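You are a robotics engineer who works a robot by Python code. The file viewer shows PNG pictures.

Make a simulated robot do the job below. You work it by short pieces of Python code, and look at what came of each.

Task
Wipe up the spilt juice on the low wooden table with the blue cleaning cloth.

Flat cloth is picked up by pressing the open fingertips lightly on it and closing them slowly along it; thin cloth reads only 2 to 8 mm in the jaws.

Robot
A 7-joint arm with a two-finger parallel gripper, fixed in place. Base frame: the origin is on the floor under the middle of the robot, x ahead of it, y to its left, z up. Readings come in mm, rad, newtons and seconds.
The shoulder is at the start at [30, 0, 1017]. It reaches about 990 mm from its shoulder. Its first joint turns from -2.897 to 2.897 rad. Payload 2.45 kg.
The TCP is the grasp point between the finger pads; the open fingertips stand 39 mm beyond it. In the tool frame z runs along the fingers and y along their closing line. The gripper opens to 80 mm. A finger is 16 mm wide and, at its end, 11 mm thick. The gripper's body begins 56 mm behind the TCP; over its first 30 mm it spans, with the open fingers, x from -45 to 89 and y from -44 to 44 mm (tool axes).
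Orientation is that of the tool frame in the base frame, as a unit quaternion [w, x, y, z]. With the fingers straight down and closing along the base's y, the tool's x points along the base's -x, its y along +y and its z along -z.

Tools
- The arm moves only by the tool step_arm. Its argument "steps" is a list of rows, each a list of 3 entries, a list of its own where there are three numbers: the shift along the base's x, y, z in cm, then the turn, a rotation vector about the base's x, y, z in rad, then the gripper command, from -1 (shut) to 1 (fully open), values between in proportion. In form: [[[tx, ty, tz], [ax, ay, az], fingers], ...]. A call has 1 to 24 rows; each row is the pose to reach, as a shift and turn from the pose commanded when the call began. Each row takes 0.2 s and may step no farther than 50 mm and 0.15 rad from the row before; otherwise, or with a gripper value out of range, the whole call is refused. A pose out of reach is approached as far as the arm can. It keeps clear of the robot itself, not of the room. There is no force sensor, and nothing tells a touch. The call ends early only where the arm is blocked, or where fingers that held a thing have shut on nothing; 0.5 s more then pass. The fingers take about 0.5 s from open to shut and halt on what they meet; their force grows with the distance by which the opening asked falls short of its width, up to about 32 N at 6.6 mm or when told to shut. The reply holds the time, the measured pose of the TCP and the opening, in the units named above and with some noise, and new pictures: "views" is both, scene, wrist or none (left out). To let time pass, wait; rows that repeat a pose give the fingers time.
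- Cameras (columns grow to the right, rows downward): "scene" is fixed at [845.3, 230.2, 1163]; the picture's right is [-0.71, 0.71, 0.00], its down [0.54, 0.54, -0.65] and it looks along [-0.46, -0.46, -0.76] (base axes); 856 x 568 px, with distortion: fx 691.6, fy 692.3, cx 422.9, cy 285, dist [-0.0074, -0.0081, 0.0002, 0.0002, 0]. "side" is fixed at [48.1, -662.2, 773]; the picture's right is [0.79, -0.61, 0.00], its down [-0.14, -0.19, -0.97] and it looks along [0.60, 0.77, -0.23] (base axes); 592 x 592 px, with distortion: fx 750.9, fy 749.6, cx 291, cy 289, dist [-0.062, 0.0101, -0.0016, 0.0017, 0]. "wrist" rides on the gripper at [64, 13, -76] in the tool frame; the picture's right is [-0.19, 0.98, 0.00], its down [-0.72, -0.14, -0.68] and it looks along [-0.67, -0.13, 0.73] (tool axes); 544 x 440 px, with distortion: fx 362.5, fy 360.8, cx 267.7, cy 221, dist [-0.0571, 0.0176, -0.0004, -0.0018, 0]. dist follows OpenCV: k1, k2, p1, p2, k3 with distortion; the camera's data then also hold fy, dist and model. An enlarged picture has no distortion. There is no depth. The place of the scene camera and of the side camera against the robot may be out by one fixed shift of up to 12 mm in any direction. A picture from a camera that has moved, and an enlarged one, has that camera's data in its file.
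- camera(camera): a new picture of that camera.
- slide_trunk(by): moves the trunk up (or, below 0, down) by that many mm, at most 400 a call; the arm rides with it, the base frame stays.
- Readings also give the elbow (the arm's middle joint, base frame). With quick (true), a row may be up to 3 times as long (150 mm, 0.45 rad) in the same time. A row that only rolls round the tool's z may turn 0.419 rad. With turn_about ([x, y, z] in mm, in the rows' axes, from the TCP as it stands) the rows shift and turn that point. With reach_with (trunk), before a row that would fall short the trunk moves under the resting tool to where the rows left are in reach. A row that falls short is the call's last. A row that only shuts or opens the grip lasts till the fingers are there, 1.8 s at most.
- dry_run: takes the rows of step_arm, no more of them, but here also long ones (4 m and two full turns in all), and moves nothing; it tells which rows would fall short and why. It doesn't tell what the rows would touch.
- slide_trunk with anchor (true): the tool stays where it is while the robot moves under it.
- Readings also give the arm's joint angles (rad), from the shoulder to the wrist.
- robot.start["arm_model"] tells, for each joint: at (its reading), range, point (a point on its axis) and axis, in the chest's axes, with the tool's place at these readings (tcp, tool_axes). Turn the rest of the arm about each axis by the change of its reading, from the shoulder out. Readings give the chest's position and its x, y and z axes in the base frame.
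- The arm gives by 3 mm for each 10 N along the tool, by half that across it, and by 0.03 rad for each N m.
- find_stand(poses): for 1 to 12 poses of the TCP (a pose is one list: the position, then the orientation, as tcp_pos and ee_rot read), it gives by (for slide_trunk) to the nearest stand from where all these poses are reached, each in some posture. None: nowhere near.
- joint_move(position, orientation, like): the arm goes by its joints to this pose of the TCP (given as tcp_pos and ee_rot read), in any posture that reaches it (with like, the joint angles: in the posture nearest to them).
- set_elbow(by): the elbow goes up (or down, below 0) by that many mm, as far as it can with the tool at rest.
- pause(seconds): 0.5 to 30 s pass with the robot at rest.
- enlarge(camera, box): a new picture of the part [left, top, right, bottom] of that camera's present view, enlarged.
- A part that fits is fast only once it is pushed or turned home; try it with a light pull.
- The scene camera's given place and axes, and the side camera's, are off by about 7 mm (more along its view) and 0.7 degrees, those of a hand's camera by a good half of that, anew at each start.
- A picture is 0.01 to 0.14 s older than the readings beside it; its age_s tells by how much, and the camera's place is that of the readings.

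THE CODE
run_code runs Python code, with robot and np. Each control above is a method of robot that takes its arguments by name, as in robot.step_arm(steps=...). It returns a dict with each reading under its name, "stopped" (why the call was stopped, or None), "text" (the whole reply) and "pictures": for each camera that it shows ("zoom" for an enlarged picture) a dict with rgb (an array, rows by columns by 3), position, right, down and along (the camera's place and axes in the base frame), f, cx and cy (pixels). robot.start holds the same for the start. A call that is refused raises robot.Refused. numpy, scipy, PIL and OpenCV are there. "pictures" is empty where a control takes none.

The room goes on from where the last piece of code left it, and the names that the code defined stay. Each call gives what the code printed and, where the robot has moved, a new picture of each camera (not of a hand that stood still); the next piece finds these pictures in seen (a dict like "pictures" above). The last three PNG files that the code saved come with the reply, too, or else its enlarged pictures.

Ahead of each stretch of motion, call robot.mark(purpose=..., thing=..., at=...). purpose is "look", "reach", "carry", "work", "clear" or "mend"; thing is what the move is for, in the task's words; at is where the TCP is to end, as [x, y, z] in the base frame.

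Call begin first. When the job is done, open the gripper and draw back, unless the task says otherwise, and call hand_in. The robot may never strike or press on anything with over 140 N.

Request:
begin()

```text
The code runs in /workdir/runs/start0.
time: 0.0
tcp_pos: [458.5, 101.0, 737.4]
ee_rot: [0.0, 0.001, 1.0, 0.002]
gripper_width: 80.2
joint angles: [-0.283, 0.735, -0.058, 2.136, 0.141, 0.274, 0.105]
elbow: [320.7, 82.7, 1286.9]
trunk travel left (down, up): [-45.0, 495.0]
chest position: [-1.0, -0.7, 1017.4]
chest axes: [[1.0, -0.0004, -0.0003], [0.0004, 1.0, -0.0001], [0.0003, 0.0001, 1.0]]
at 0 s; pictures: scene, wrist, side
```

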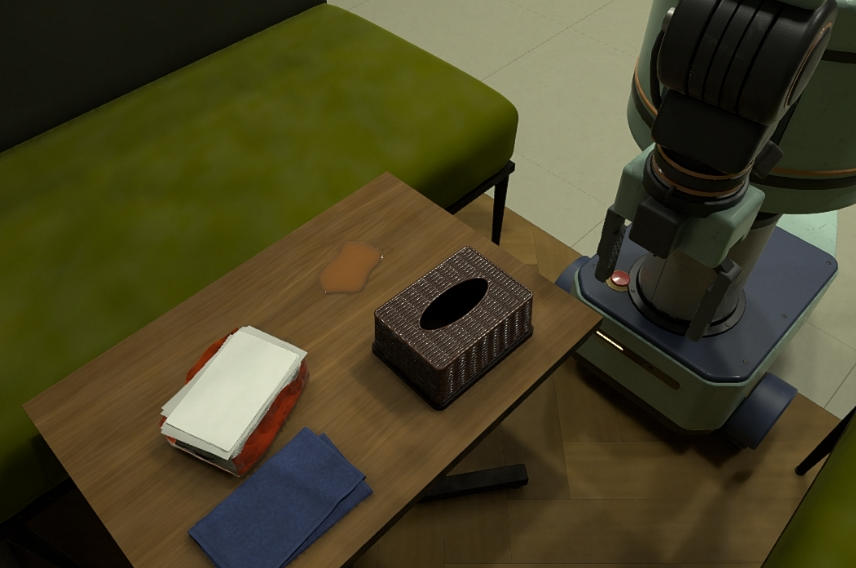

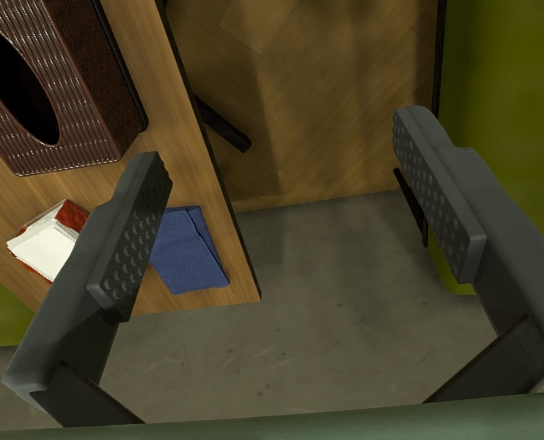

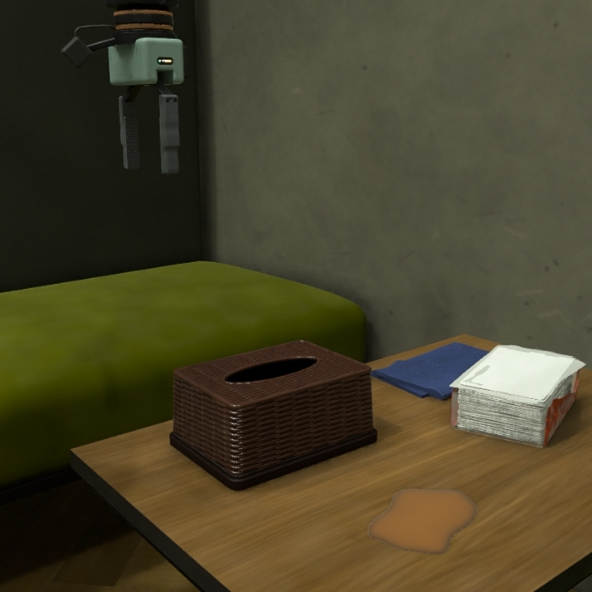

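```python
print(robot.start.keys())
for k,v in robot.start.items():
    if k!='pictures': print(k, v)
for n,p in robot.start['pictures'].items():
    print(n,{k:(v if k!='rgb' else v.shape) for k,v in p.items()})
z1=robot.enlarge(camera='scene',box=[160,390,400,568])
z2=robot.enlarge(camera='side',box=[350,310,520,430])
z3=robot.enlarge(camera='scene',box=[290,210,430,320])
for z in (z1,z2,z3):
    print(z['text']); print({k:(v if k!='rgb' else v.shape) for k,v in z['pictures']['zoom'].items()})
```

```text
dict_keys(['stopped', 'text', 'time', 'tcp_pos', 'ee_rot', 'gripper_width', 'joint angles', 'elbow', 'trunk travel left (down, up)', 'chest position', 'chest axes', 'pictures', 'arm_model'])
stopped None
text time: 0.0
tcp_pos: [458.5, 101.0, 737.4]
ee_rot: [0.0, 0.001, 1.0, 0.002]
gripper_width: 80.2
joint angles: [-0.283, 0.735, -0.058, 2.136, 0.141, 0.274, 0.105]
elbow: [320.7, 82.7, 1286.9]
trunk travel left (down, up): [-45.0, 495.0]
chest position: [-1.0, -0.7, 1017.4]
chest axes: [[1.0, -0.0004, -0.0003], [0.0004, 1.0, -0.0001], [0.0003, 0.0001, 1.0]]
time 0.0
tcp_pos [458.5, 101.0, 737.4]
ee_rot [0.0, 0.001, 1.0, 0.002]
gripper_width 80.2
joint angles [-0.283, 0.735, -0.058, 2.136, 0.141, 0.274, 0.105]
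elbow [320.7, 82.7, 1286.9]
trunk travel left (down, up) [-45.0, 495.0]
chest position [-1.0, -0.7, 1017.4]
chest axes [[1.0, -0.0004, -0.0003], [0.0004, 1.0, -0.0001], [0.0003, 0.0001, 1.0]]
arm_model {'at': [-0.28239, 0.73461, -0.05742, 2.13593, 0.14137, 0.27437, 0.10402], 'range': [[-2.86234, 2.86234], [-1.46608, 2.05949], [-2.56563, 2.56563], [0.03491, 2.56563], [-2.86234, 2.86234], [-2.00713, 2.00713], [-3.00197, 3.00197]], 'point': [[29.7, -0.1, -172.8], [29.7, -0.1, 0.3], [108.0, 22.6, 90.6], [319.5, 81.7, 274.9], [388.7, 94.4, 170.2], [457.5, 101.5, -74.8], [457.5, 101.5, -144.8]], 'axis': [[0.0003, 0.0001, -1.0], [-0.2787, 0.9604, 0.0], [0.6435, 0.1867, 0.7423], [-0.2373, 0.9707, -0.0385], [0.27, 0.0278, -0.9625], [-0.1033, 0.9946, -0.0002], [0.0006, -0.0002, -1.0]], 'slides': [False, False, False, False, False, False, False], 'tcp': [457.6, 101.5, -278.5], 'tool_axes': [[-1.0, 0.0006, -0.0006], [0.0006, 1.0, -0.0002], [0.0006, -0.0002, -1.0]]}
scene {'position': array([ 845.3,  230.2, 1163. ]), 'right': array([-0.7054,  0.7088,  0.    ]), 'down': array([ 0.5404,  0.5379, -0.6471]), 'along': array([-0.4586, -0.4565, -0.7624]), 'f': 691.6, 'cx': 422.9, 'cy': 285.0, 'fy': 692.3, 'dist': array([-0.0074, -0.0081,  0.0002,  0.0002,  0.    ]), 'model': 'radial', 'age_s': 0.043, 'rgb': (568, 856, 3)}
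wrist {'position': array([391.7, 112.7, 812.4]), 'right': array([1.942e-01, 9.810e-01, 3.000e-04]), 'down': array([ 0.7178, -0.1423,  0.6815]), 'along': array([ 0.6686, -0.1321, -0.7318]), 'f': 362.5, 'cx': 267.7, 'cy': 221.0, 'fy': 360.8, 'dist': array([-0.0571,  0.0176, -0.0004, -0.0018,  0.    ]), 'model': 'radial', 'age_s': 0.017, 'rgb': (440, 544, 3)}
side {'position': array([  48.1, -662.2,  773. ]), 'right': array([ 0.7885, -0.615 ,  0.    ]), 'down': array([-0.1445, -0.1853, -0.972 ]), 'along': array([ 0.5978,  0.7664, -0.235 ]), 'f': 750.9, 'cx': 291.0, 'cy': 289.0, 'fy': 749.6, 'dist': array([-0.062 ,  0.0101, -0.0016,  0.0017,  0.    ]), 'model': 'radial', 'age_s': 0.021, 'rgb': (592, 592, 3)}
3.18 times; it has an f, cx and cy of its own
{'position': array([ 845.3,  230.2, 1163. ]), 'right': array([-0.7054,  0.7088,  0.    ]), 'down': array([ 0.5404,  0.5379, -0.6471]), 'along': array([-0.4586, -0.4565, -0.7624]), 'f': 2200.8, 'cx': 884.0, 'cy': -334.0, 'age_s': 0.043, 'rgb': (569, 856, 3)}
3.45 times; it has an f, cx and cy of its own
{'position': array([  48.1, -662.2,  773. ]), 'right': array([ 0.7885, -0.615 ,  0.    ]), 'down': array([-0.1445, -0.1853, -0.972 ]), 'along': array([ 0.5978,  0.7664, -0.235 ]), 'f': 2591.5, 'cx': -203.8, 'cy': 13.7, 'age_s': 0.021, 'rgb': (592, 592, 3)}
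5.17 times; it has an f, cx and cy of its own
{'position': array([ 845.3,  230.2, 1163. ]), 'right': array([-0.7054,  0.7088,  0.    ]), 'down': array([ 0.5404,  0.5379, -0.6471]), 'along': array([-0.4586, -0.4565, -0.7624]), 'f': 3575.5, 'cx': 753.3, 'cy': 387.5, 'age_s': 0.043, 'rgb': (569, 856, 3)}
at 0 s; pictures: 002_zoom.png, 003_zoom.png, 004_zoom.png
```

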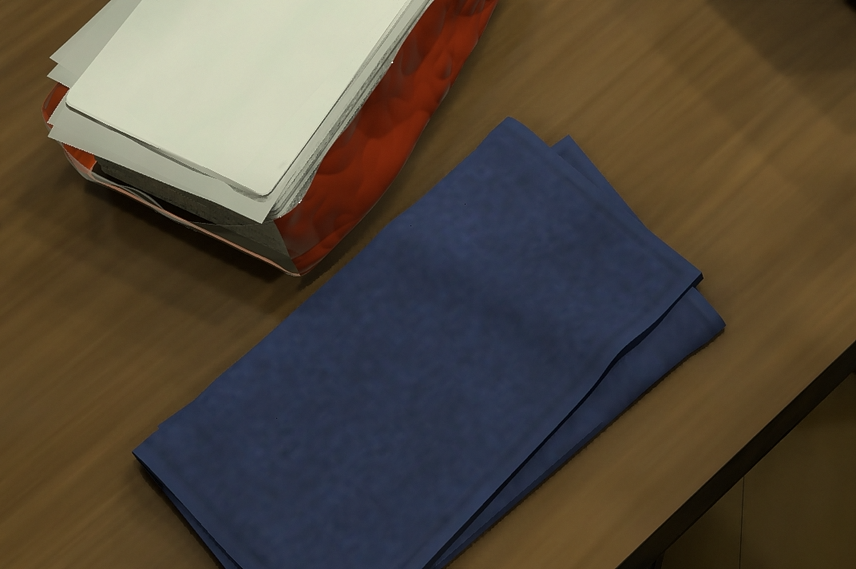

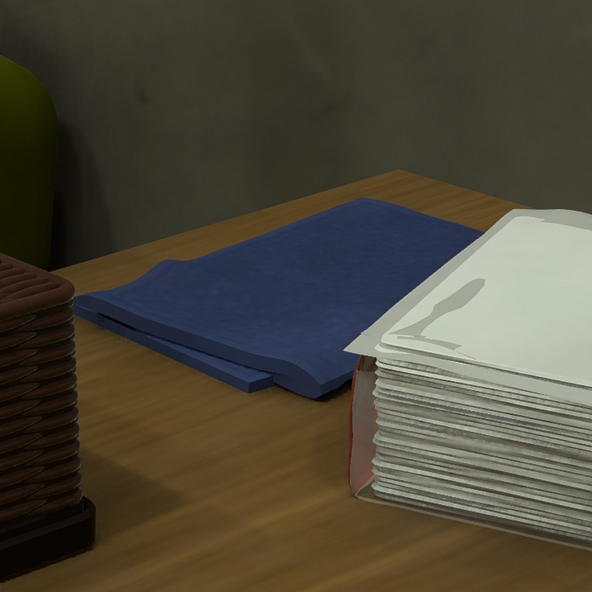

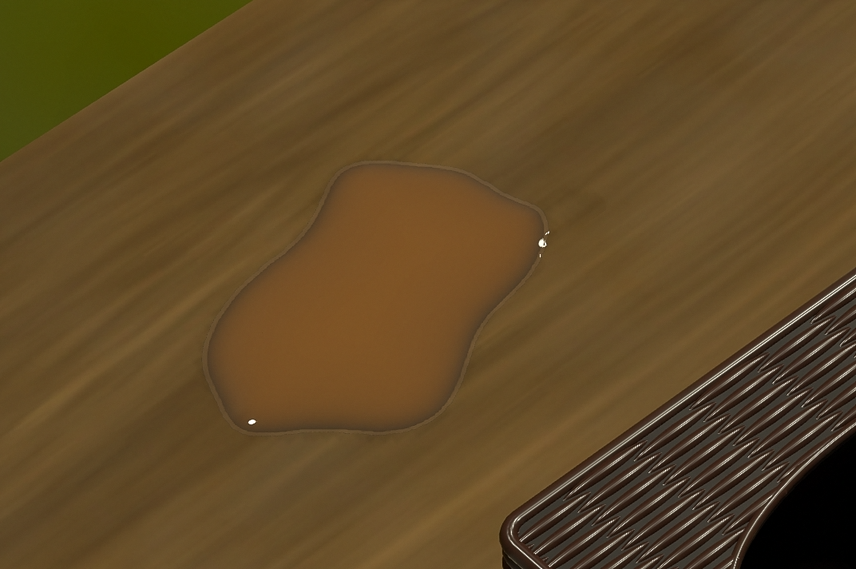

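```python
import cv2
from PIL import Image
S=robot.start['pictures']
def ray(p,u,v):
    K=np.array([[p['f'],0,p['cx']],[0,p.get('fy',p['f']),p['cy']],[0,0,1.]])
    d=p.get('dist',None)
    d=np.zeros(5) if d is None else np.array(d,float)
    x,y=cv2.undistortPoints(np.array([[[u,v]]],float),K,d)[0,0]
    r=x*np.array(p['right'])+y*np.array(p['down'])+np.array(p['along'])
    return np.array(p['position'],float), r/np.linalg.norm(r)
def onz(p,u,v,z):
    o,r=ray(p,u,v); return o+r*(z-o[2])/r[2]
def tri(*obs):
    A=np.zeros((3,3));b=np.zeros(3);R=[]
    for p,u,v in obs:
        o,r=ray(p,u,v);M=np.eye(3)-np.outer(r,r);A+=M;b+=M@o;R.append((o,M))
    X=np.linalg.solve(A,b)
    return X.round(1),[round(float(np.linalg.norm(M@(X-o))),1) for o,M in R]
def proj(p,X):
    X=np.atleast_2d(np.array(X,float))-np.array(p['position'])
    c=np.stack([X@np.array(p['right']),X@np.array(p['down']),X@np.array(p['along'])],1)
    K=np.array([[p['f'],0,p['cx']],[0,p.get('fy',p['f']),p['cy']],[0,0,1.]])
    d=p.get('dist',None)
    d=np.zeros(5) if d is None else np.array(d,float)
    return cv2.projectPoints(c,np.zeros(3),np.zeros(3),K,d)[0][:,0]
def crop(p,box,s,name):
    im=Image.fromarray(p['rgb']).crop(box); im=im.resize((im.width*s,im.height*s),Image.BICUBIC); im.save(name)
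print('corner',tri((S['scene'],603,319),(S['side'],70,450)))
print('cloth corner',tri((z1['pictures']['zoom'],568,136),(z2['pictures']['zoom'],248,381)))
print('cloth corner',tri((z1['pictures']['zoom'],510,118),(z2['pictures']['zoom'],320,385)))
print('far corner',tri((S['wrist'],260,301),(z2['pictures']['zoom'],402,170)))
print('spill',tri((z3['pictures']['zoom'],372,300),(S['side'],423,519)))
za=robot.enlarge(camera='side',box=[350,460,500,580])
zb=robot.enlarge(camera='wrist',box=[120,180,280,320])
zc=robot.enlarge(camera='side',box=[50,330,270,520])
```

```text
corner (array([290.9,   7.8, 445.5]), [1.8, 1.8])
cloth corner (array([ 656.5, -120.4,  454.5]), [2.3, 2.3])
cloth corner (array([ 667.6, -140.4,  456.5]), [3.1, 3.1])
far corner (array([890.7,   1.5, 456.8]), [3.6, 3.6])
spill (array([ 466.9, -295.3,  446.9]), [3.1, 3.1])
at 0 s; pictures: 005_zoom.png, 006_zoom.png, 007_zoom.png
```

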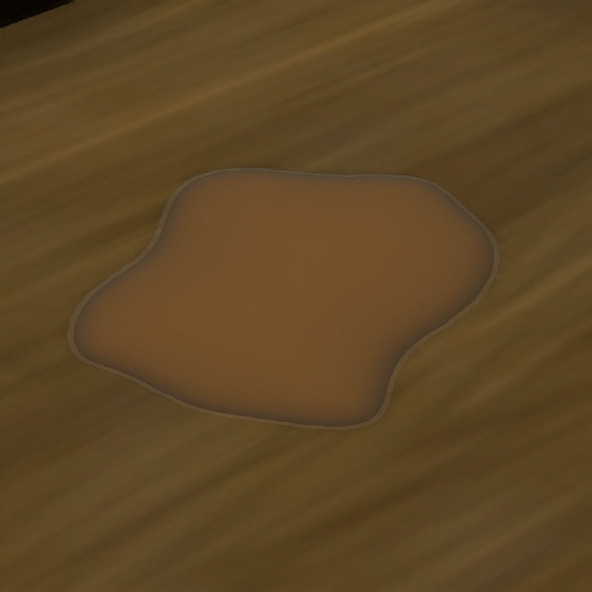

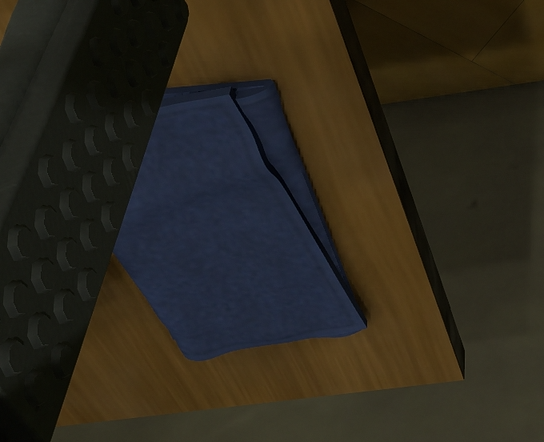

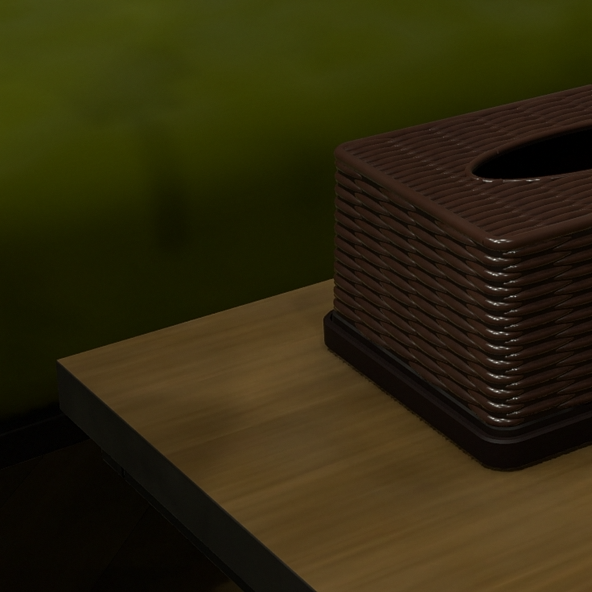

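```python
def ortho(p,z,x0=250,x1=950,y0=-500,y1=60,s=1.5,grid=True):
    # image right = +x, up = +y
    xs=np.arange(x0,x1,1/s); ys=np.arange(y1,y0,-1/s)
    X,Y=np.meshgrid(xs,ys)
    P=np.stack([X.ravel(),Y.ravel(),np.full(X.size,z)],1)
    Q=P-np.array(p['position'])
    c=np.stack([Q@np.array(p['right']),Q@np.array(p['down']),Q@np.array(p['along'])],1)
    x=c[:,0]/c[:,2];y=c[:,1]/c[:,2];r2=x*x+y*y
    d=p.get('dist',None); d=np.zeros(5) if d is None else d
    k=1+d[0]*r2+d[1]*r2*r2
    xd=x*k+2*d[2]*x*y+d[3]*(r2+2*x*x); yd=y*k+d[2]*(r2+2*y*y)+2*d[3]*x*y
    u=p['f']*xd+p['cx']; v=p.get('fy',p['f'])*yd+p['cy']
    u[c[:,2]<=0]=-10
    im=cv2.remap(np.ascontiguousarray(p['rgb']),u.reshape(X.shape).astype('f4'),v.reshape(X.shape).astype('f4'),cv2.INTER_LINEAR)
    if grid:
        for gx in range(int(np.ceil(x0/50))*50,x1,50):
            c_=int((gx-x0)*s); cv2.line(im,(c_,0),(c_,im.shape[0]),(160,160,160),1); cv2.putText(im,str(gx),(c_+2,12),0,0.4,(255,255,0))
        for gy in range(int(np.ceil(y0/50))*50,y1,50):
            r_=int((y1-gy)*s); cv2.line(im,(0,r_),(im.shape[1],r_),(160,160,160),1); cv2.putText(im,str(gy),(2,r_-2),0,0.4,(255,255,0))
    return im
for n in S: Image.fromarray(ortho(S[n],450)).save(f'o_{n}.png')
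ZB=zb['pictures']['zoom'];Z1=z1['pictures']['zoom'];Z2=z2['pictures']['zoom']
print(tri((ZB,275,81),(Z1,725,324)))
print(tri((ZB,231,94),(Z1,702,273)))
print(tri((ZB,231,94),(Z1,702,273),(Z2,80,296)))
print(tri((ZB,190,359),(Z1,133,451)))
print(tri((ZB,363,330),(Z2,362,198)))
print(tri((ZB,463,379),(Z2,402,170)))
```

```text
(array([665.5, -25.4, 465.7]), [2.4, 2.4])
(array([661.2, -40.7, 475. ]), [2.5, 2.5])
(array([660.8, -43.2, 466.2]), [6.7, 2.4, 5.1])
(array([ 827.6, -123.5,  473.9]), [2.0, 2.0])
(array([823.7, -33.5, 467.2]), [4.6, 4.6])
(array([891.8,   2.5, 456.2]), [3.5, 3.5])
at 0 s; pictures: o_scene.png, o_wrist.png, o_side.png
```

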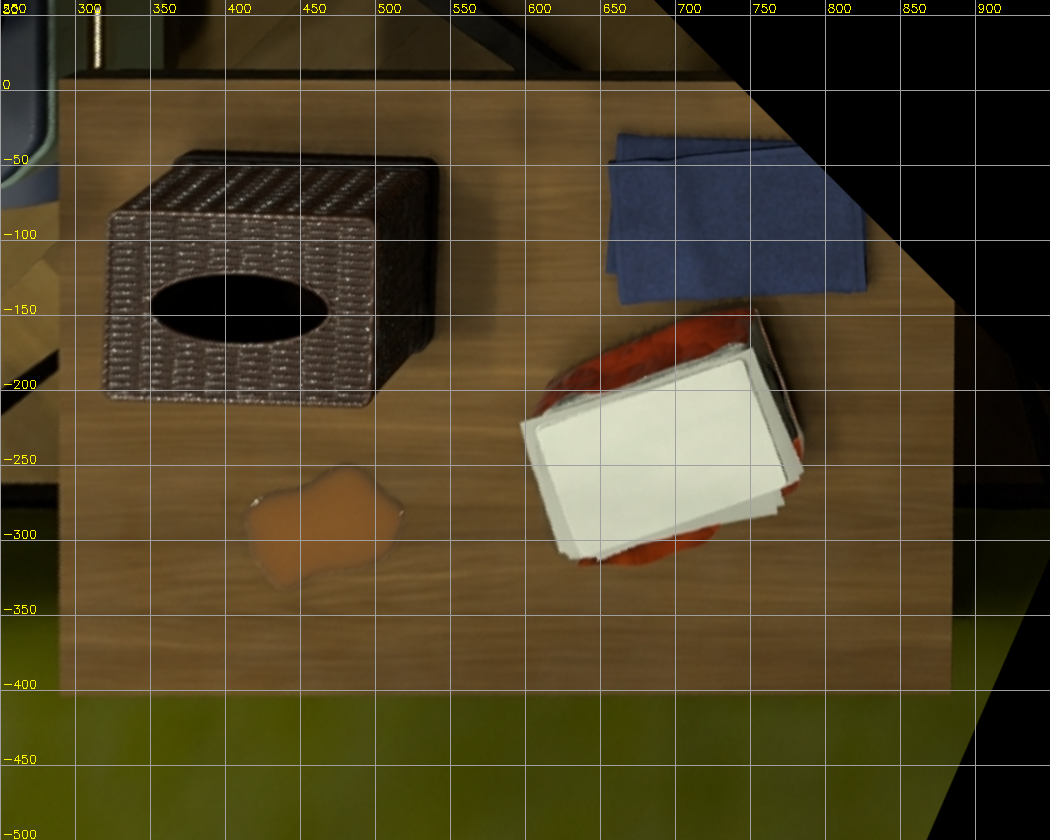

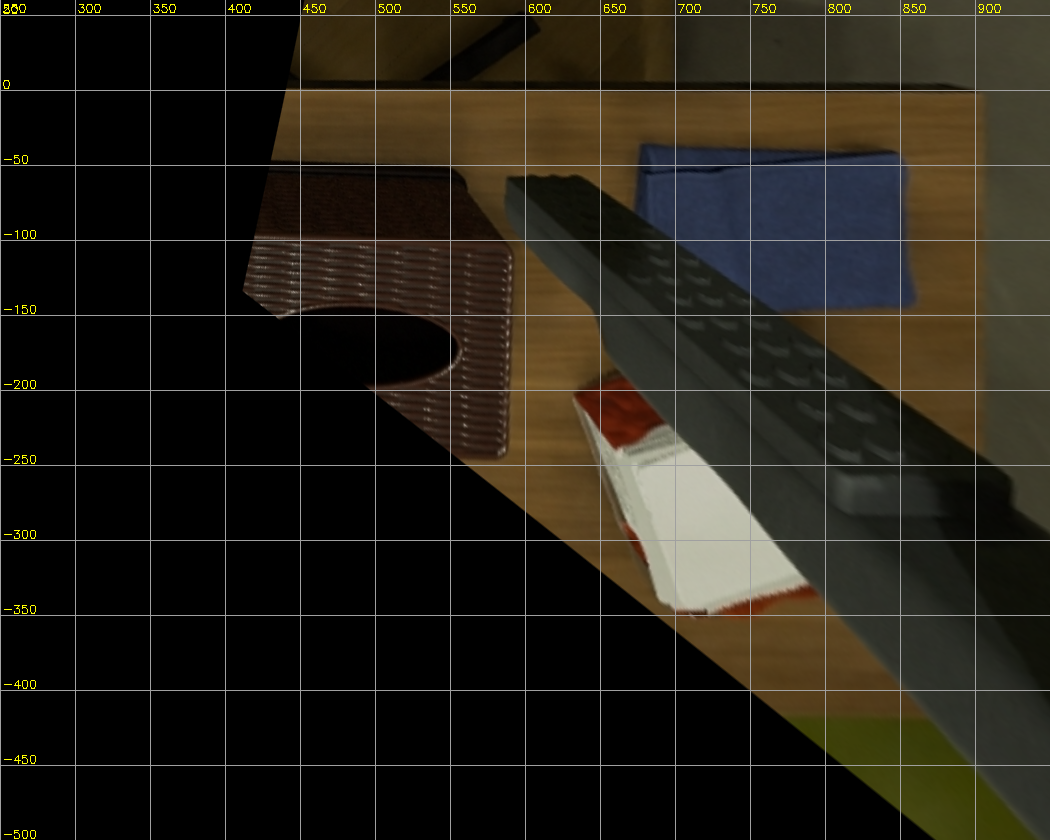

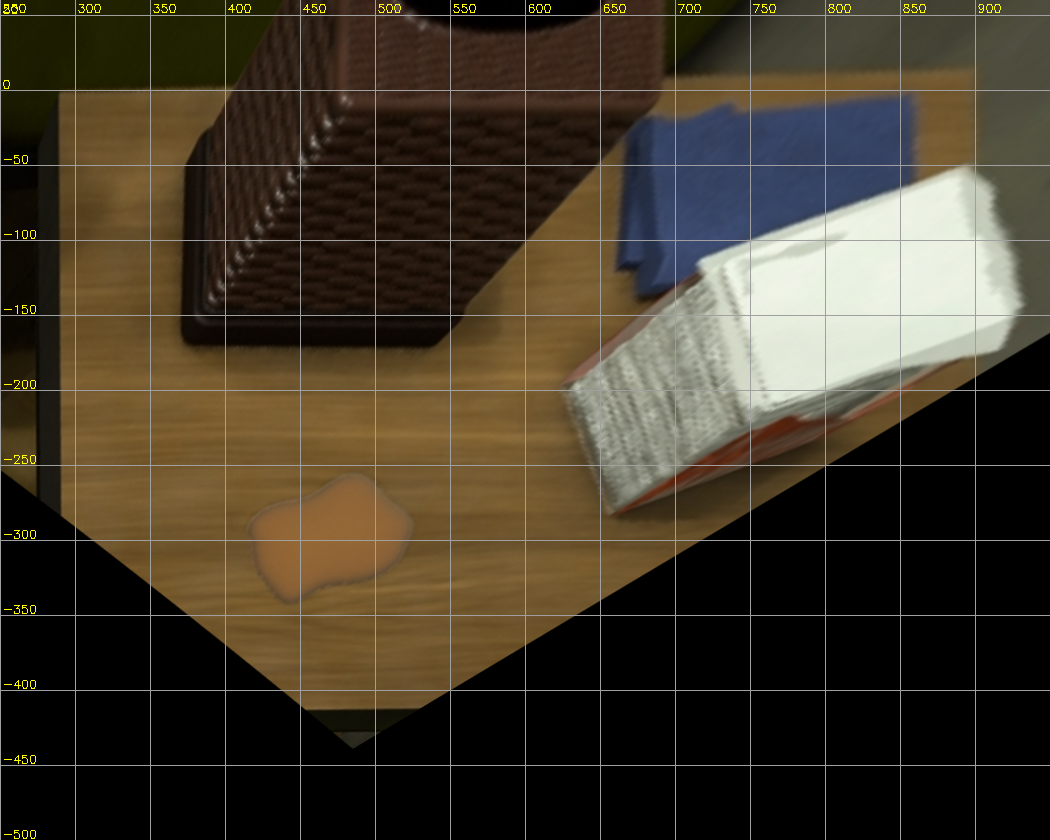

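```python
from scipy.spatial.transform import Rotation as Rot
def q2R(q): return Rot.from_quat([q[1],q[2],q[3],q[0]])
def R2q(R):
    x,y,z,w=R.as_quat(); return [float(w),float(x),float(y),float(z)]
R0=q2R([0,0,1,0])
for yaw in (np.pi/2,-np.pi/2,0):
    q=R2q(Rot.from_rotvec([0,0,yaw])*R0)
    for x in (745,730):
        print(yaw,x,robot.find_stand(poses=[[x,-85,490]+q,[400,-295,495]+q,[540,-295,495]+q])['text'])
        print(robot.dry_run(steps=[[[(x-458.5)/10,-18.6,-17],[0,0,yaw],1],[[(x-458.5)/10,-18.6,-24.7],[0,0,yaw],1]])['text'])
zs=robot.enlarge(camera='side',box=[90,80,210,200])
zt=robot.enlarge(camera='scene',box=[570,200,790,350])
```

```text
1.5707963267948966 745 by: None
would fall short: row 2 (row 2: the arm is stretched; short by 8.0 mm and 0.0 rad; no clear posture reaches the last pose from here; it does with the tool turned by [0.0, -0.524, 0.0] rad about the base axes; with reach_with the robot looks for a place from which the rows are in reach)
1.5707963267948966 730 by: None
every row is in reach
-1.5707963267948966 745 by: None
would fall short: row 2 (row 2: the arm is stretched; short by 10.0 mm and 0.0 rad; no clear posture reaches the last pose from here; it does with the tool turned by [0.0, -0.524, 0.0] rad about the base axes; with reach_with the robot looks for a place from which the rows are in reach)
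-1.5707963267948966 730 by: None
every row is in reach
0 745 by: None
would fall short: row 2 (row 2: the arm is stretched; short by 8.0 mm and 0.0 rad; no clear posture reaches the last pose from here; it does with the tool turned by [0.0, -0.524, 0.0] rad about the base axes; with reach_with the robot looks for a place from which the rows are in reach)
0 730 by: None
every row is in reach
at 0 s; pictures: scene, wrist, side, 020_zoom.png, 021_zoom.png
```

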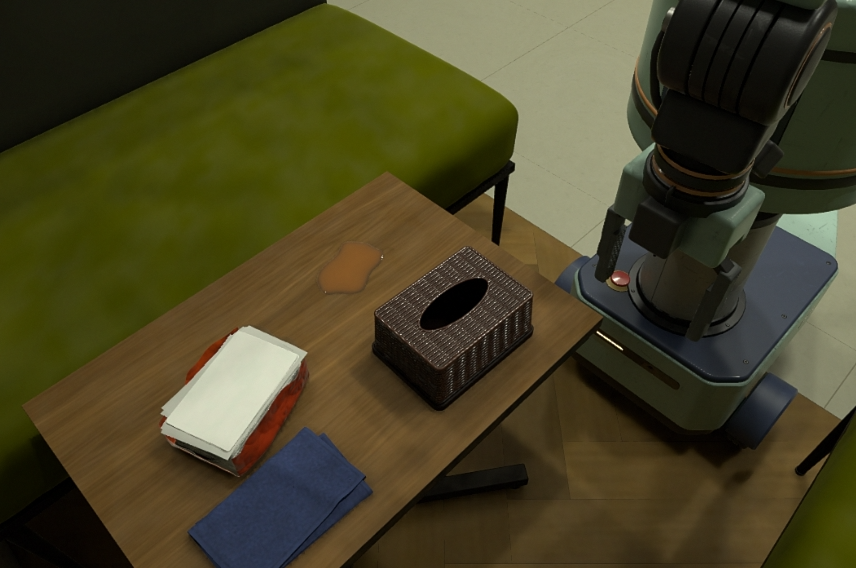

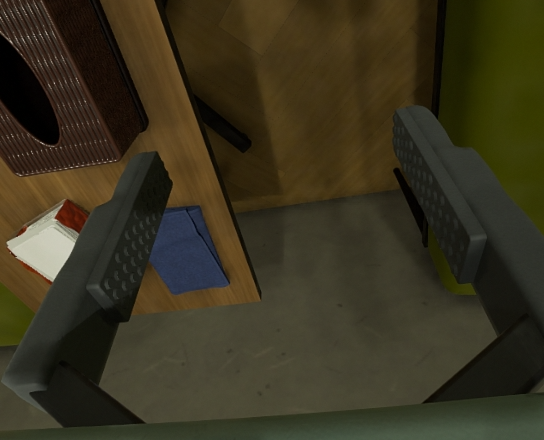

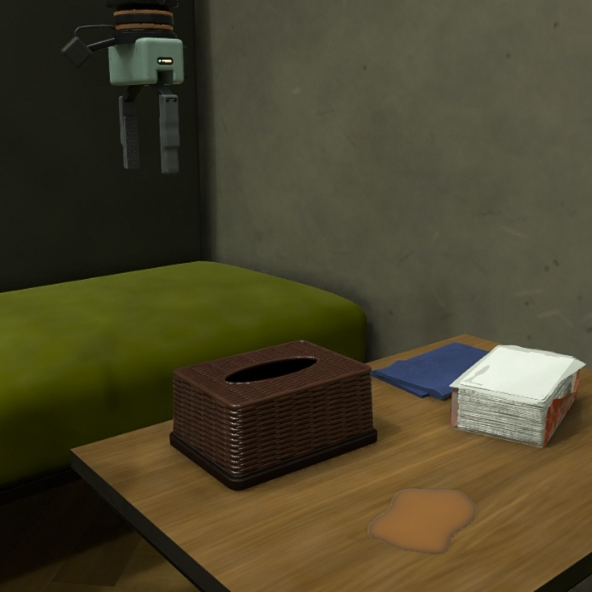

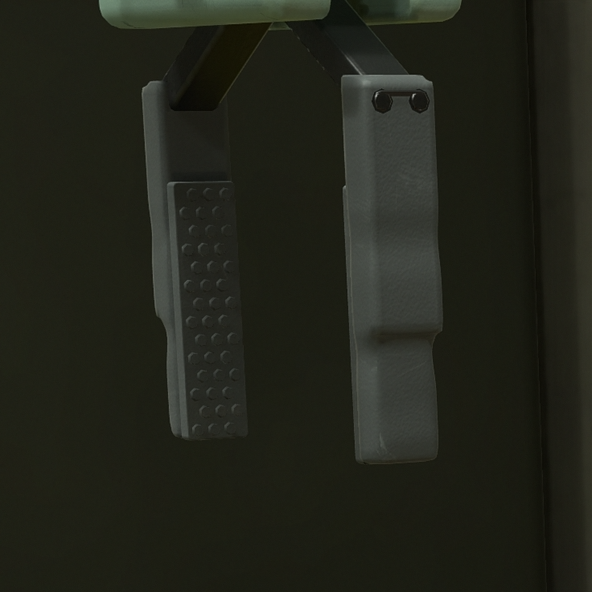

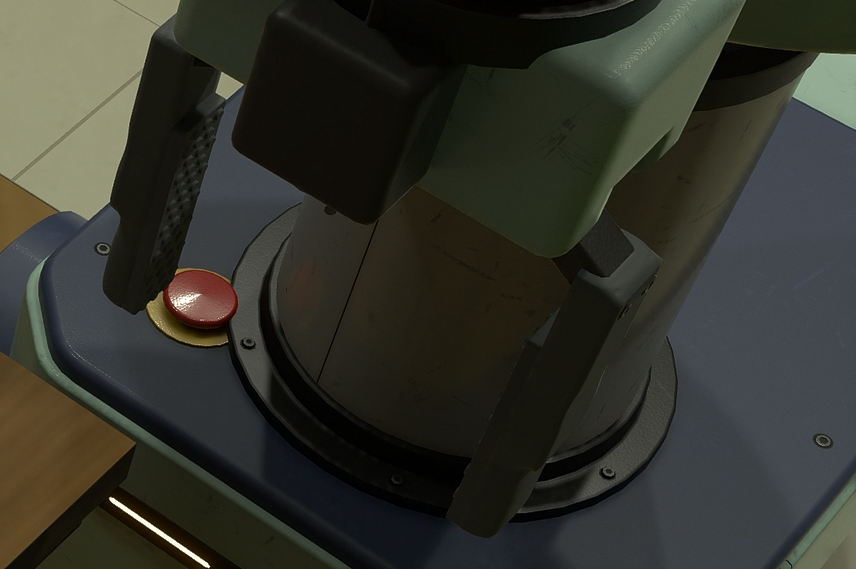

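```python
def tips(r,ext=39,w=None):
    R=q2R(r['ee_rot']);t=np.array(r['tcp_pos']);w=r['gripper_width'] if w is None else w
    out=[]
    for s in (-1,1):
        out.append([t+R.apply([a,s*(w/2+b),ext]) for a,b in ((-8,0),(8,0),(8,11),(-8,11))])
    return np.array(out)
def over(p,r,name,ext=39,s=1,gain=1.6):
    im=np.clip(p['rgb'].astype(float)*gain,0,255).astype('u1')
    im=cv2.resize(im,None,fx=s,fy=s,interpolation=cv2.INTER_CUBIC)
    for f in tips(r,ext):
        uv=proj(p,f); print(name,uv.round(1).tolist())
        cv2.polylines(im,[((uv+.5)*s-.5).round().astype(np.int32)],True,(255,0,0),1)
    Image.fromarray(im).save(name)
over(zs['pictures']['zoom'],robot.start,'a.png',s=2)
over(zt['pictures']['zoom'],robot.start,'b.png')
over(S['wrist'],robot.start,'c.png',s=2)
```

```text
a.png [[476.1, 484.9], [413.4, 488.9], [438.0, 492.7], [501.0, 488.6]]
a.png [[308.5, 459.8], [248.4, 463.2], [227.6, 460.0], [287.3, 456.6]]
b.png [[90.1, 344.0], [130.9, 306.8], [92.3, 281.9], [51.5, 318.5]]
b.png [[392.9, 543.5], [432.3, 501.5], [476.7, 530.1], [437.5, 572.9]]
c.png [[174.5, 177.9], [158.5, 142.7], [130.3, 147.9], [148.1, 182.3]]
c.png [[385.4, 144.1], [386.2, 103.0], [419.9, 97.4], [416.3, 139.2]]
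at 0 s; pictures: a.png, b.png, c.png
```

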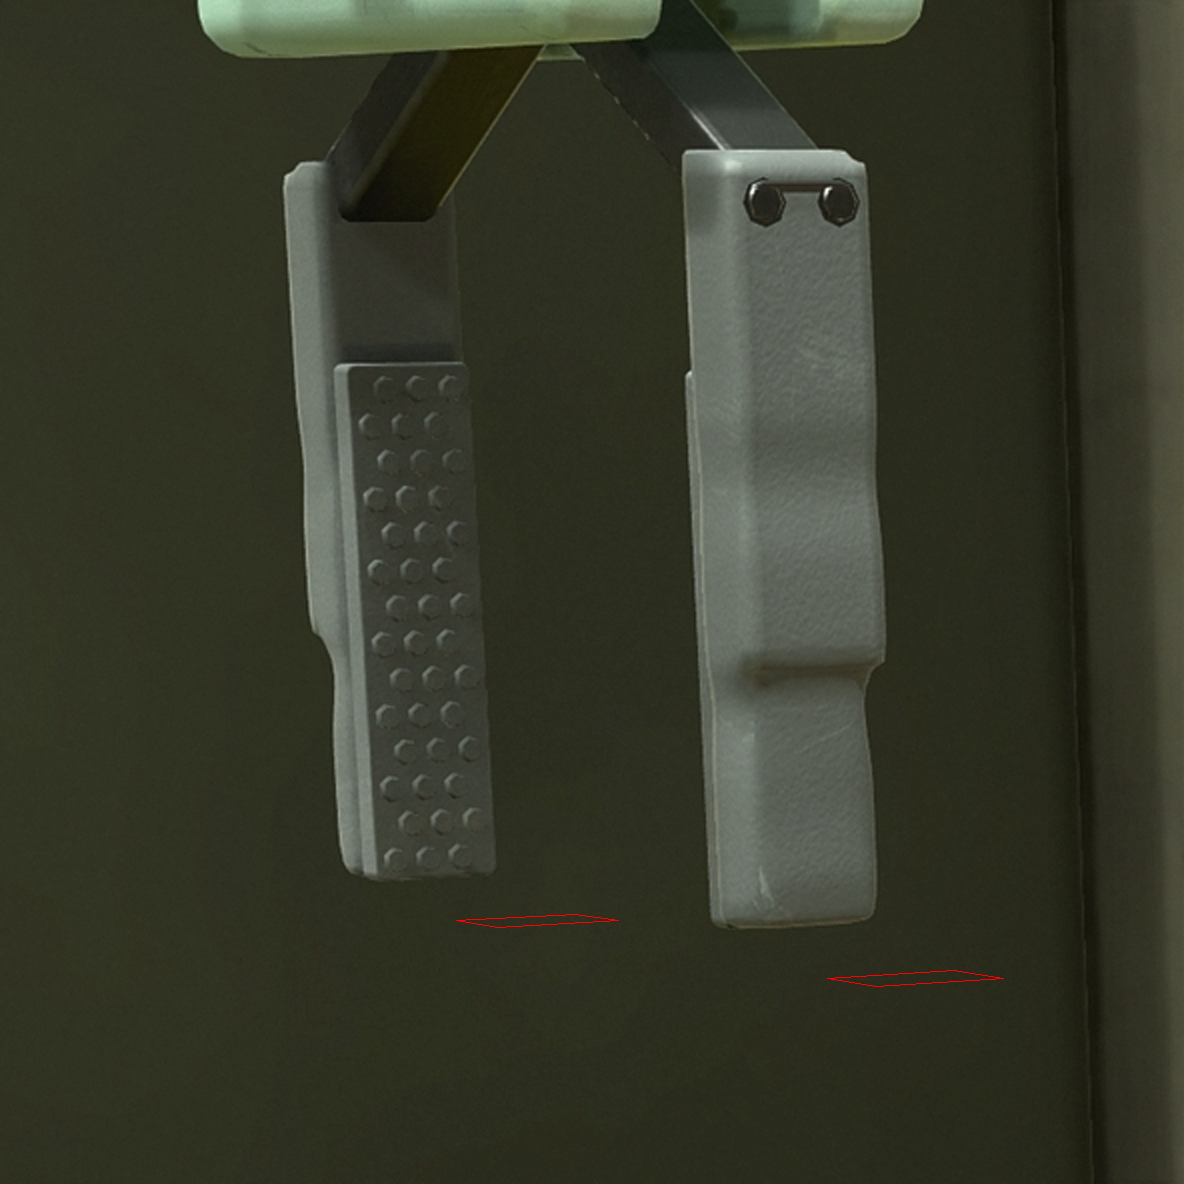

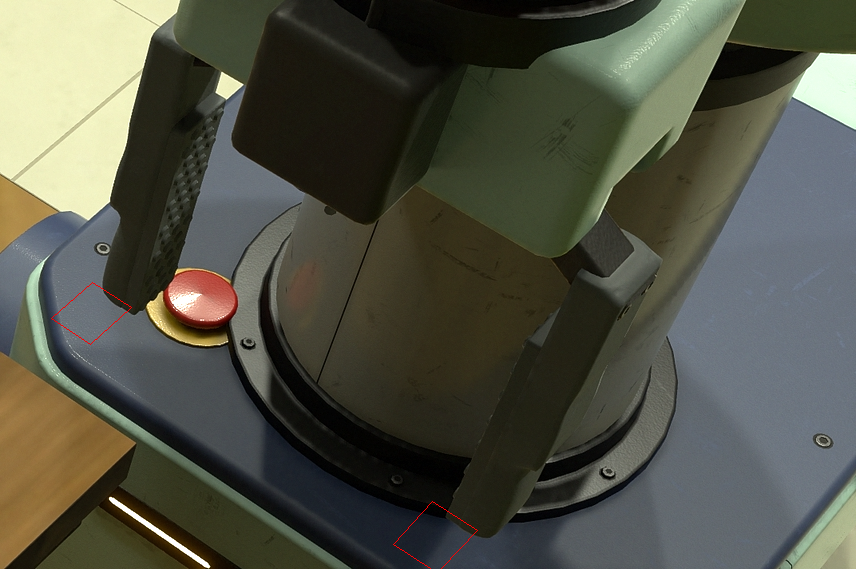

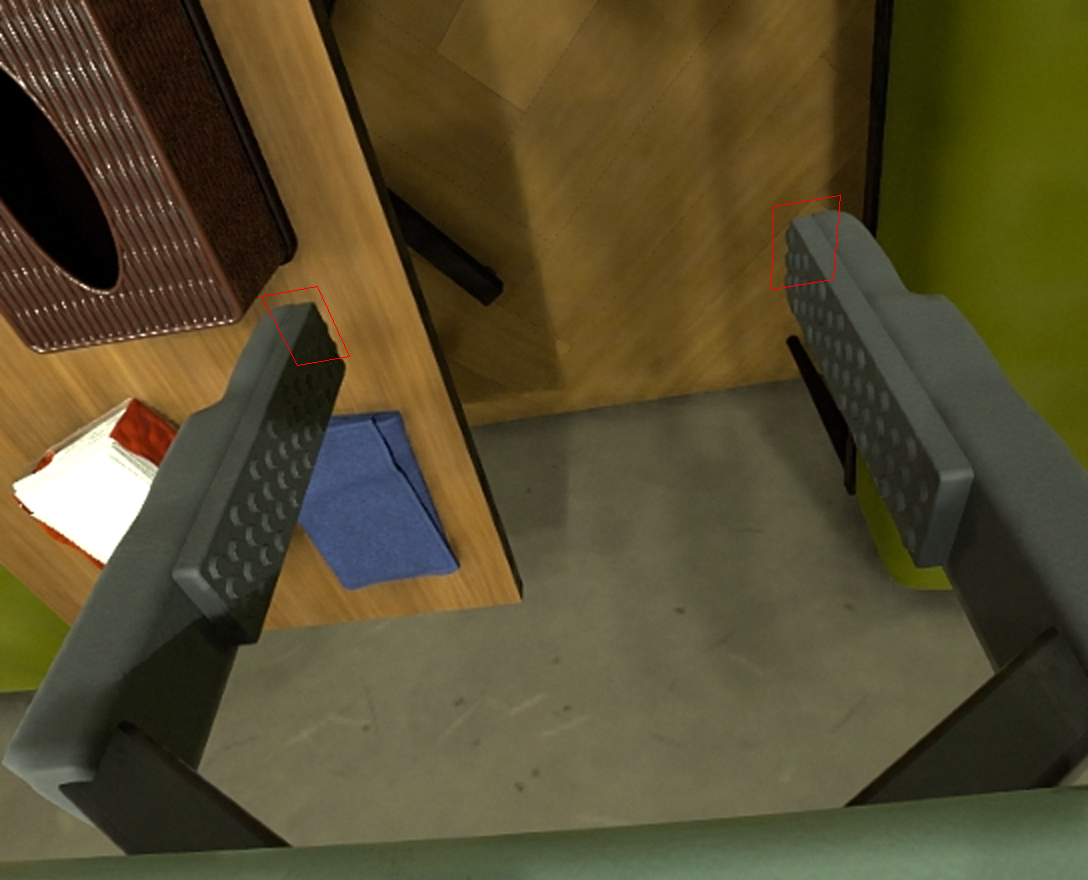

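```python
q=R2q(Rot.from_rotvec([0,0,np.pi/2])*R0)
for P in ([735,-85,488],[720,-85,488],[700,-85,488],[380,-295,495],[540,-295,495],[540,-340,495]):
    r=robot.find_stand(poses=[P+q])
    d=(np.array(P)-[458.5,101,737.4])/10
    print(P,r['text'],'|',robot.dry_run(steps=[[d.tolist(),[0,0,np.pi/2],1]])['text'])
```

```text
[735, -85, 488] by: None | every row is in reach
[720, -85, 488] by: None | every row is in reach
[700, -85, 488] by: None | every row is in reach
[380, -295, 495] by: 0.0 | every row is in reach
[540, -295, 495] by: 0.0 | every row is in reach
[540, -340, 495] by: 0.0 | every row is in reach
at 0 s; pictures: scene, wrist, side
```

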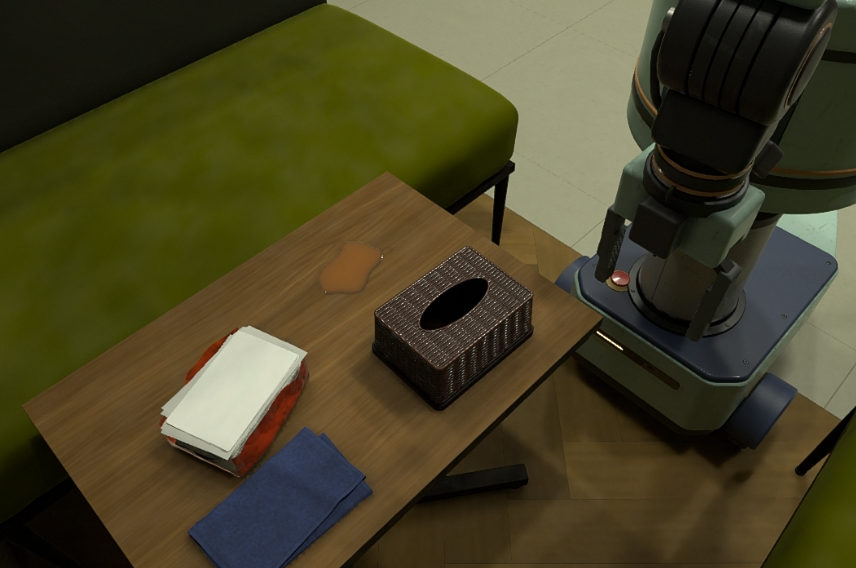

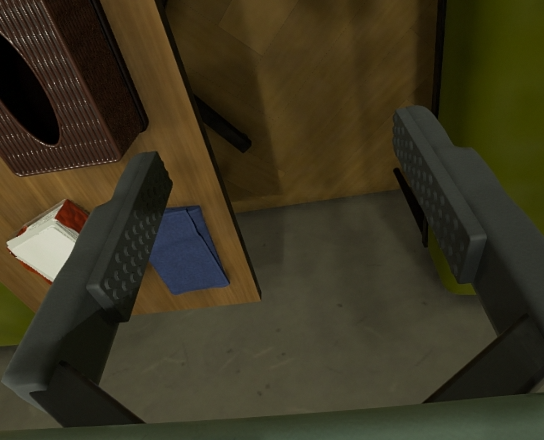

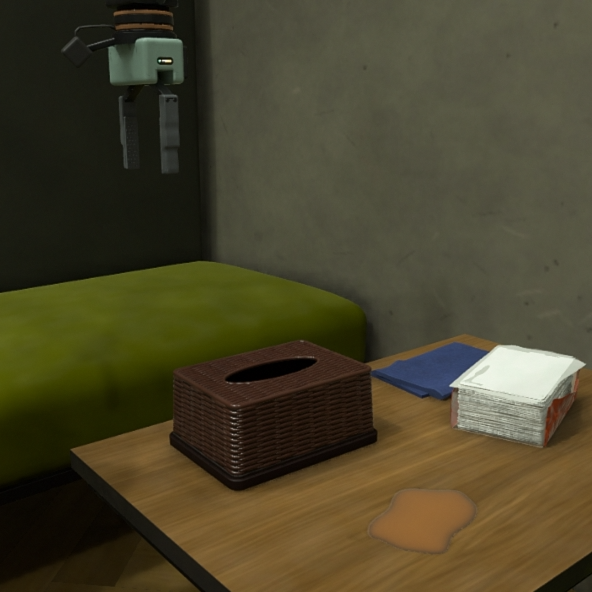

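```python
LOG=[]
def show(r):
    print({k:r[k] for k in ('stopped','time','tcp_pos','ee_rot','gripper_width','joint angles','trunk travel left (down, up)') if k in r})
robot.mark(purpose='reach',thing='blue cleaning cloth',at=[730,-85,560])
r=robot.slide_trunk(by=-40); show(r)
cmd=np.array(r['tcp_pos']); grip=1.0
def ease(n):
    t=np.arange(1,n+1)/n
    return 0.5*t+0.5*(3*t*t-2*t**3)
def go(P,rot=(0,0,0),g=None,n=None,v=35,views='both'):
    global cmd,grip
    P=np.array(P,float);d=P-cmd;rot=np.array(rot,float)
    g=grip if g is None else g
    if n is None: n=int(max(2,np.ceil(np.linalg.norm(d)*1.25/v),np.ceil(np.linalg.norm(rot)*1.25/0.145)))
    rows=[[(d*s/10).tolist(),(rot*s).tolist(),float(grip+(g-grip)*s)] for s in ease(n)]
    r=robot.step_arm(steps=rows,views=views); cmd=P; grip=g; show(r); LOG.append(r); return r
r1=go([730,-85,560],rot=(0,0,np.pi/2),g=0.65)
w1=robot.enlarge(camera='side',box=[360,270,510,420])
w2=robot.enlarge(camera='scene',box=[160,390,400,568])
```

```text
{'stopped': None, 'time': 1.0, 'tcp_pos': [459.9, 102.1, 697.7], 'ee_rot': [0.0, 0.001, 1.0, 0.002], 'gripper_width': 80.2, 'joint angles': [-0.284, 0.733, -0.059, 2.135, 0.145, 0.278, 0.101], 'trunk travel left (down, up)': [-5.0, 535.0]}
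{'stopped': None, 'time': 5.2, 'tcp_pos': [729.7, -83.8, 560.5], 'ee_rot': [0.001, 0.708, -0.706, 0.001], 'gripper_width': 64.9, 'joint angles': [0.274, 1.456, 0.354, 0.911, -0.487, 0.843, -1.466], 'trunk travel left (down, up)': [-5.0, 535.0]}
at 5 s; pictures: scene, wrist, side, 038_zoom.png, 039_zoom.png
```

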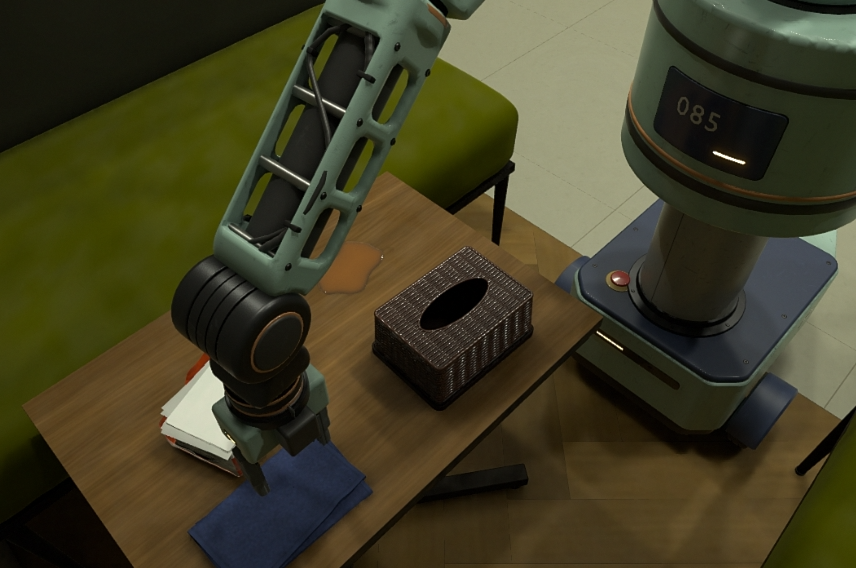

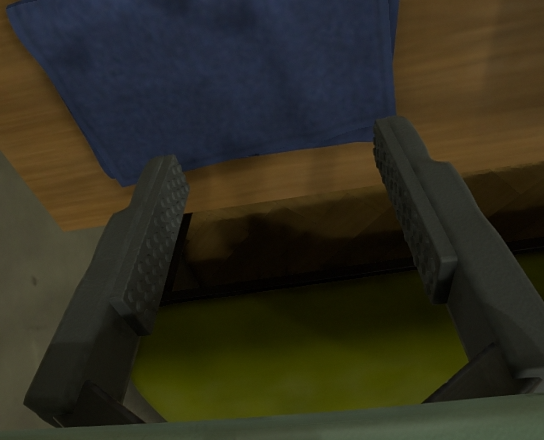

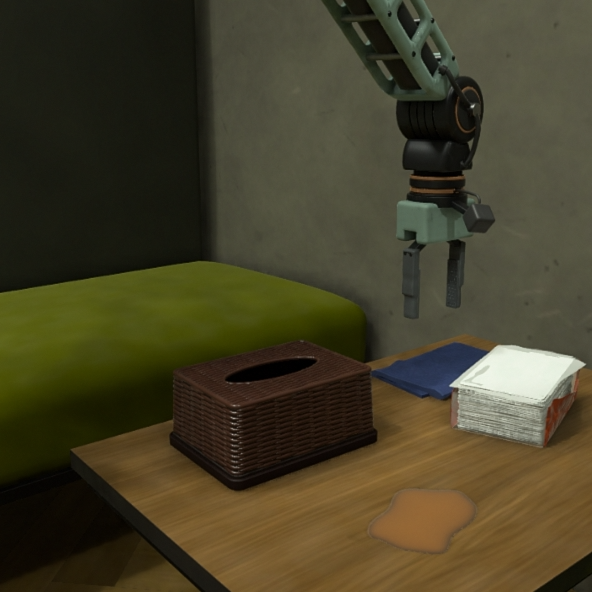

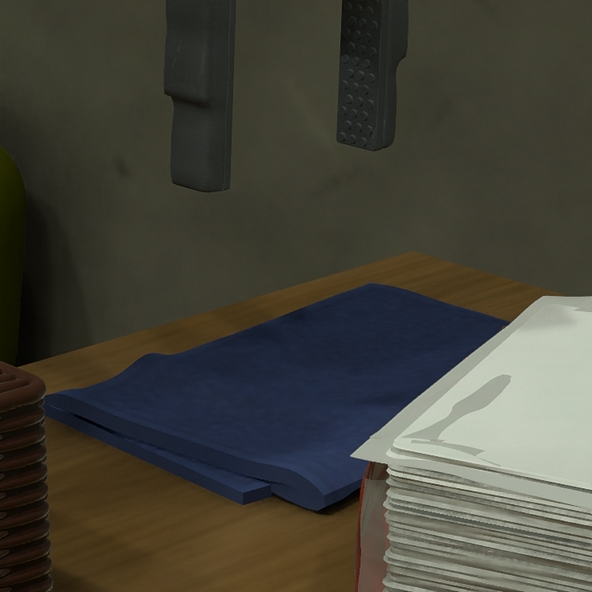

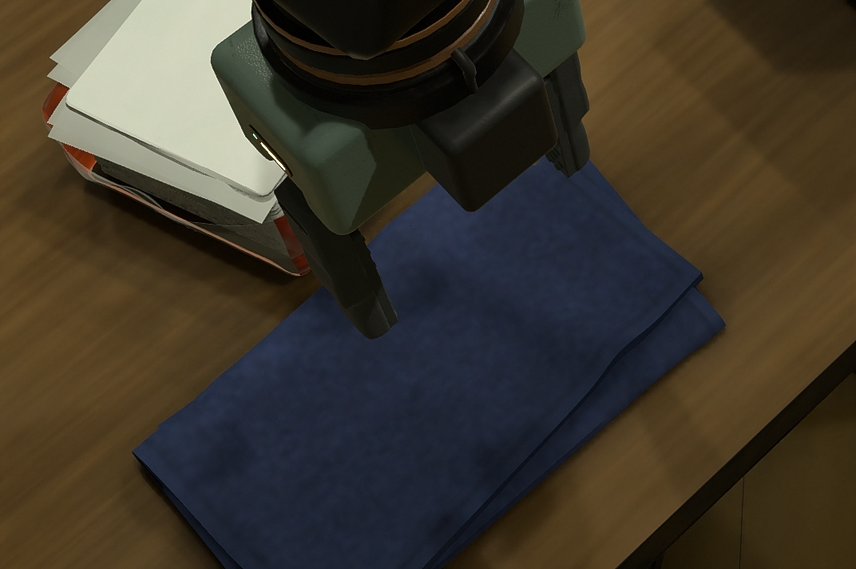

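```python
W1=w1['pictures']['zoom'];W2=w2['pictures']['zoom'];P1=seen['wrist']
over(W1,r1,'a.png',s=2)
over(W2,r1,'b.png',s=2)
over(P1,r1,'c.png',s=2)
print({k:v for k,v in P1.items() if k!='rgb'})
```

```text
a.png [[365.6, 177.0], [405.5, 187.7], [428.0, 181.8], [388.2, 171.4]]
a.png [[225.9, 212.4], [265.6, 223.9], [240.6, 230.4], [201.0, 218.6]]
b.png [[361.8, 344.4], [330.3, 309.0], [300.7, 333.4], [332.1, 369.4]]
b.png [[528.4, 204.2], [496.5, 171.8], [523.3, 149.7], [555.2, 181.7]]
c.png [[184.9, 173.4], [169.4, 137.0], [140.4, 142.5], [157.9, 178.0]]
c.png [[357.3, 144.8], [355.6, 103.5], [389.3, 97.7], [388.3, 139.8]]
{'position': array([ 715.9, -148.3,  635. ]), 'right': array([-9.816e-01,  1.908e-01, -2.000e-04]), 'down': array([0.1402, 0.7214, 0.6782]), 'along': array([ 0.1295,  0.6656, -0.7349]), 'f': 362.5, 'cx': 267.7, 'cy': 221.0, 'fy': 360.8, 'dist': array([-0.0571,  0.0176, -0.0004, -0.0018,  0.    ]), 'model': 'radial', 'age_s': 0.034}
at 5 s; pictures: a.png, b.png, c.png
```

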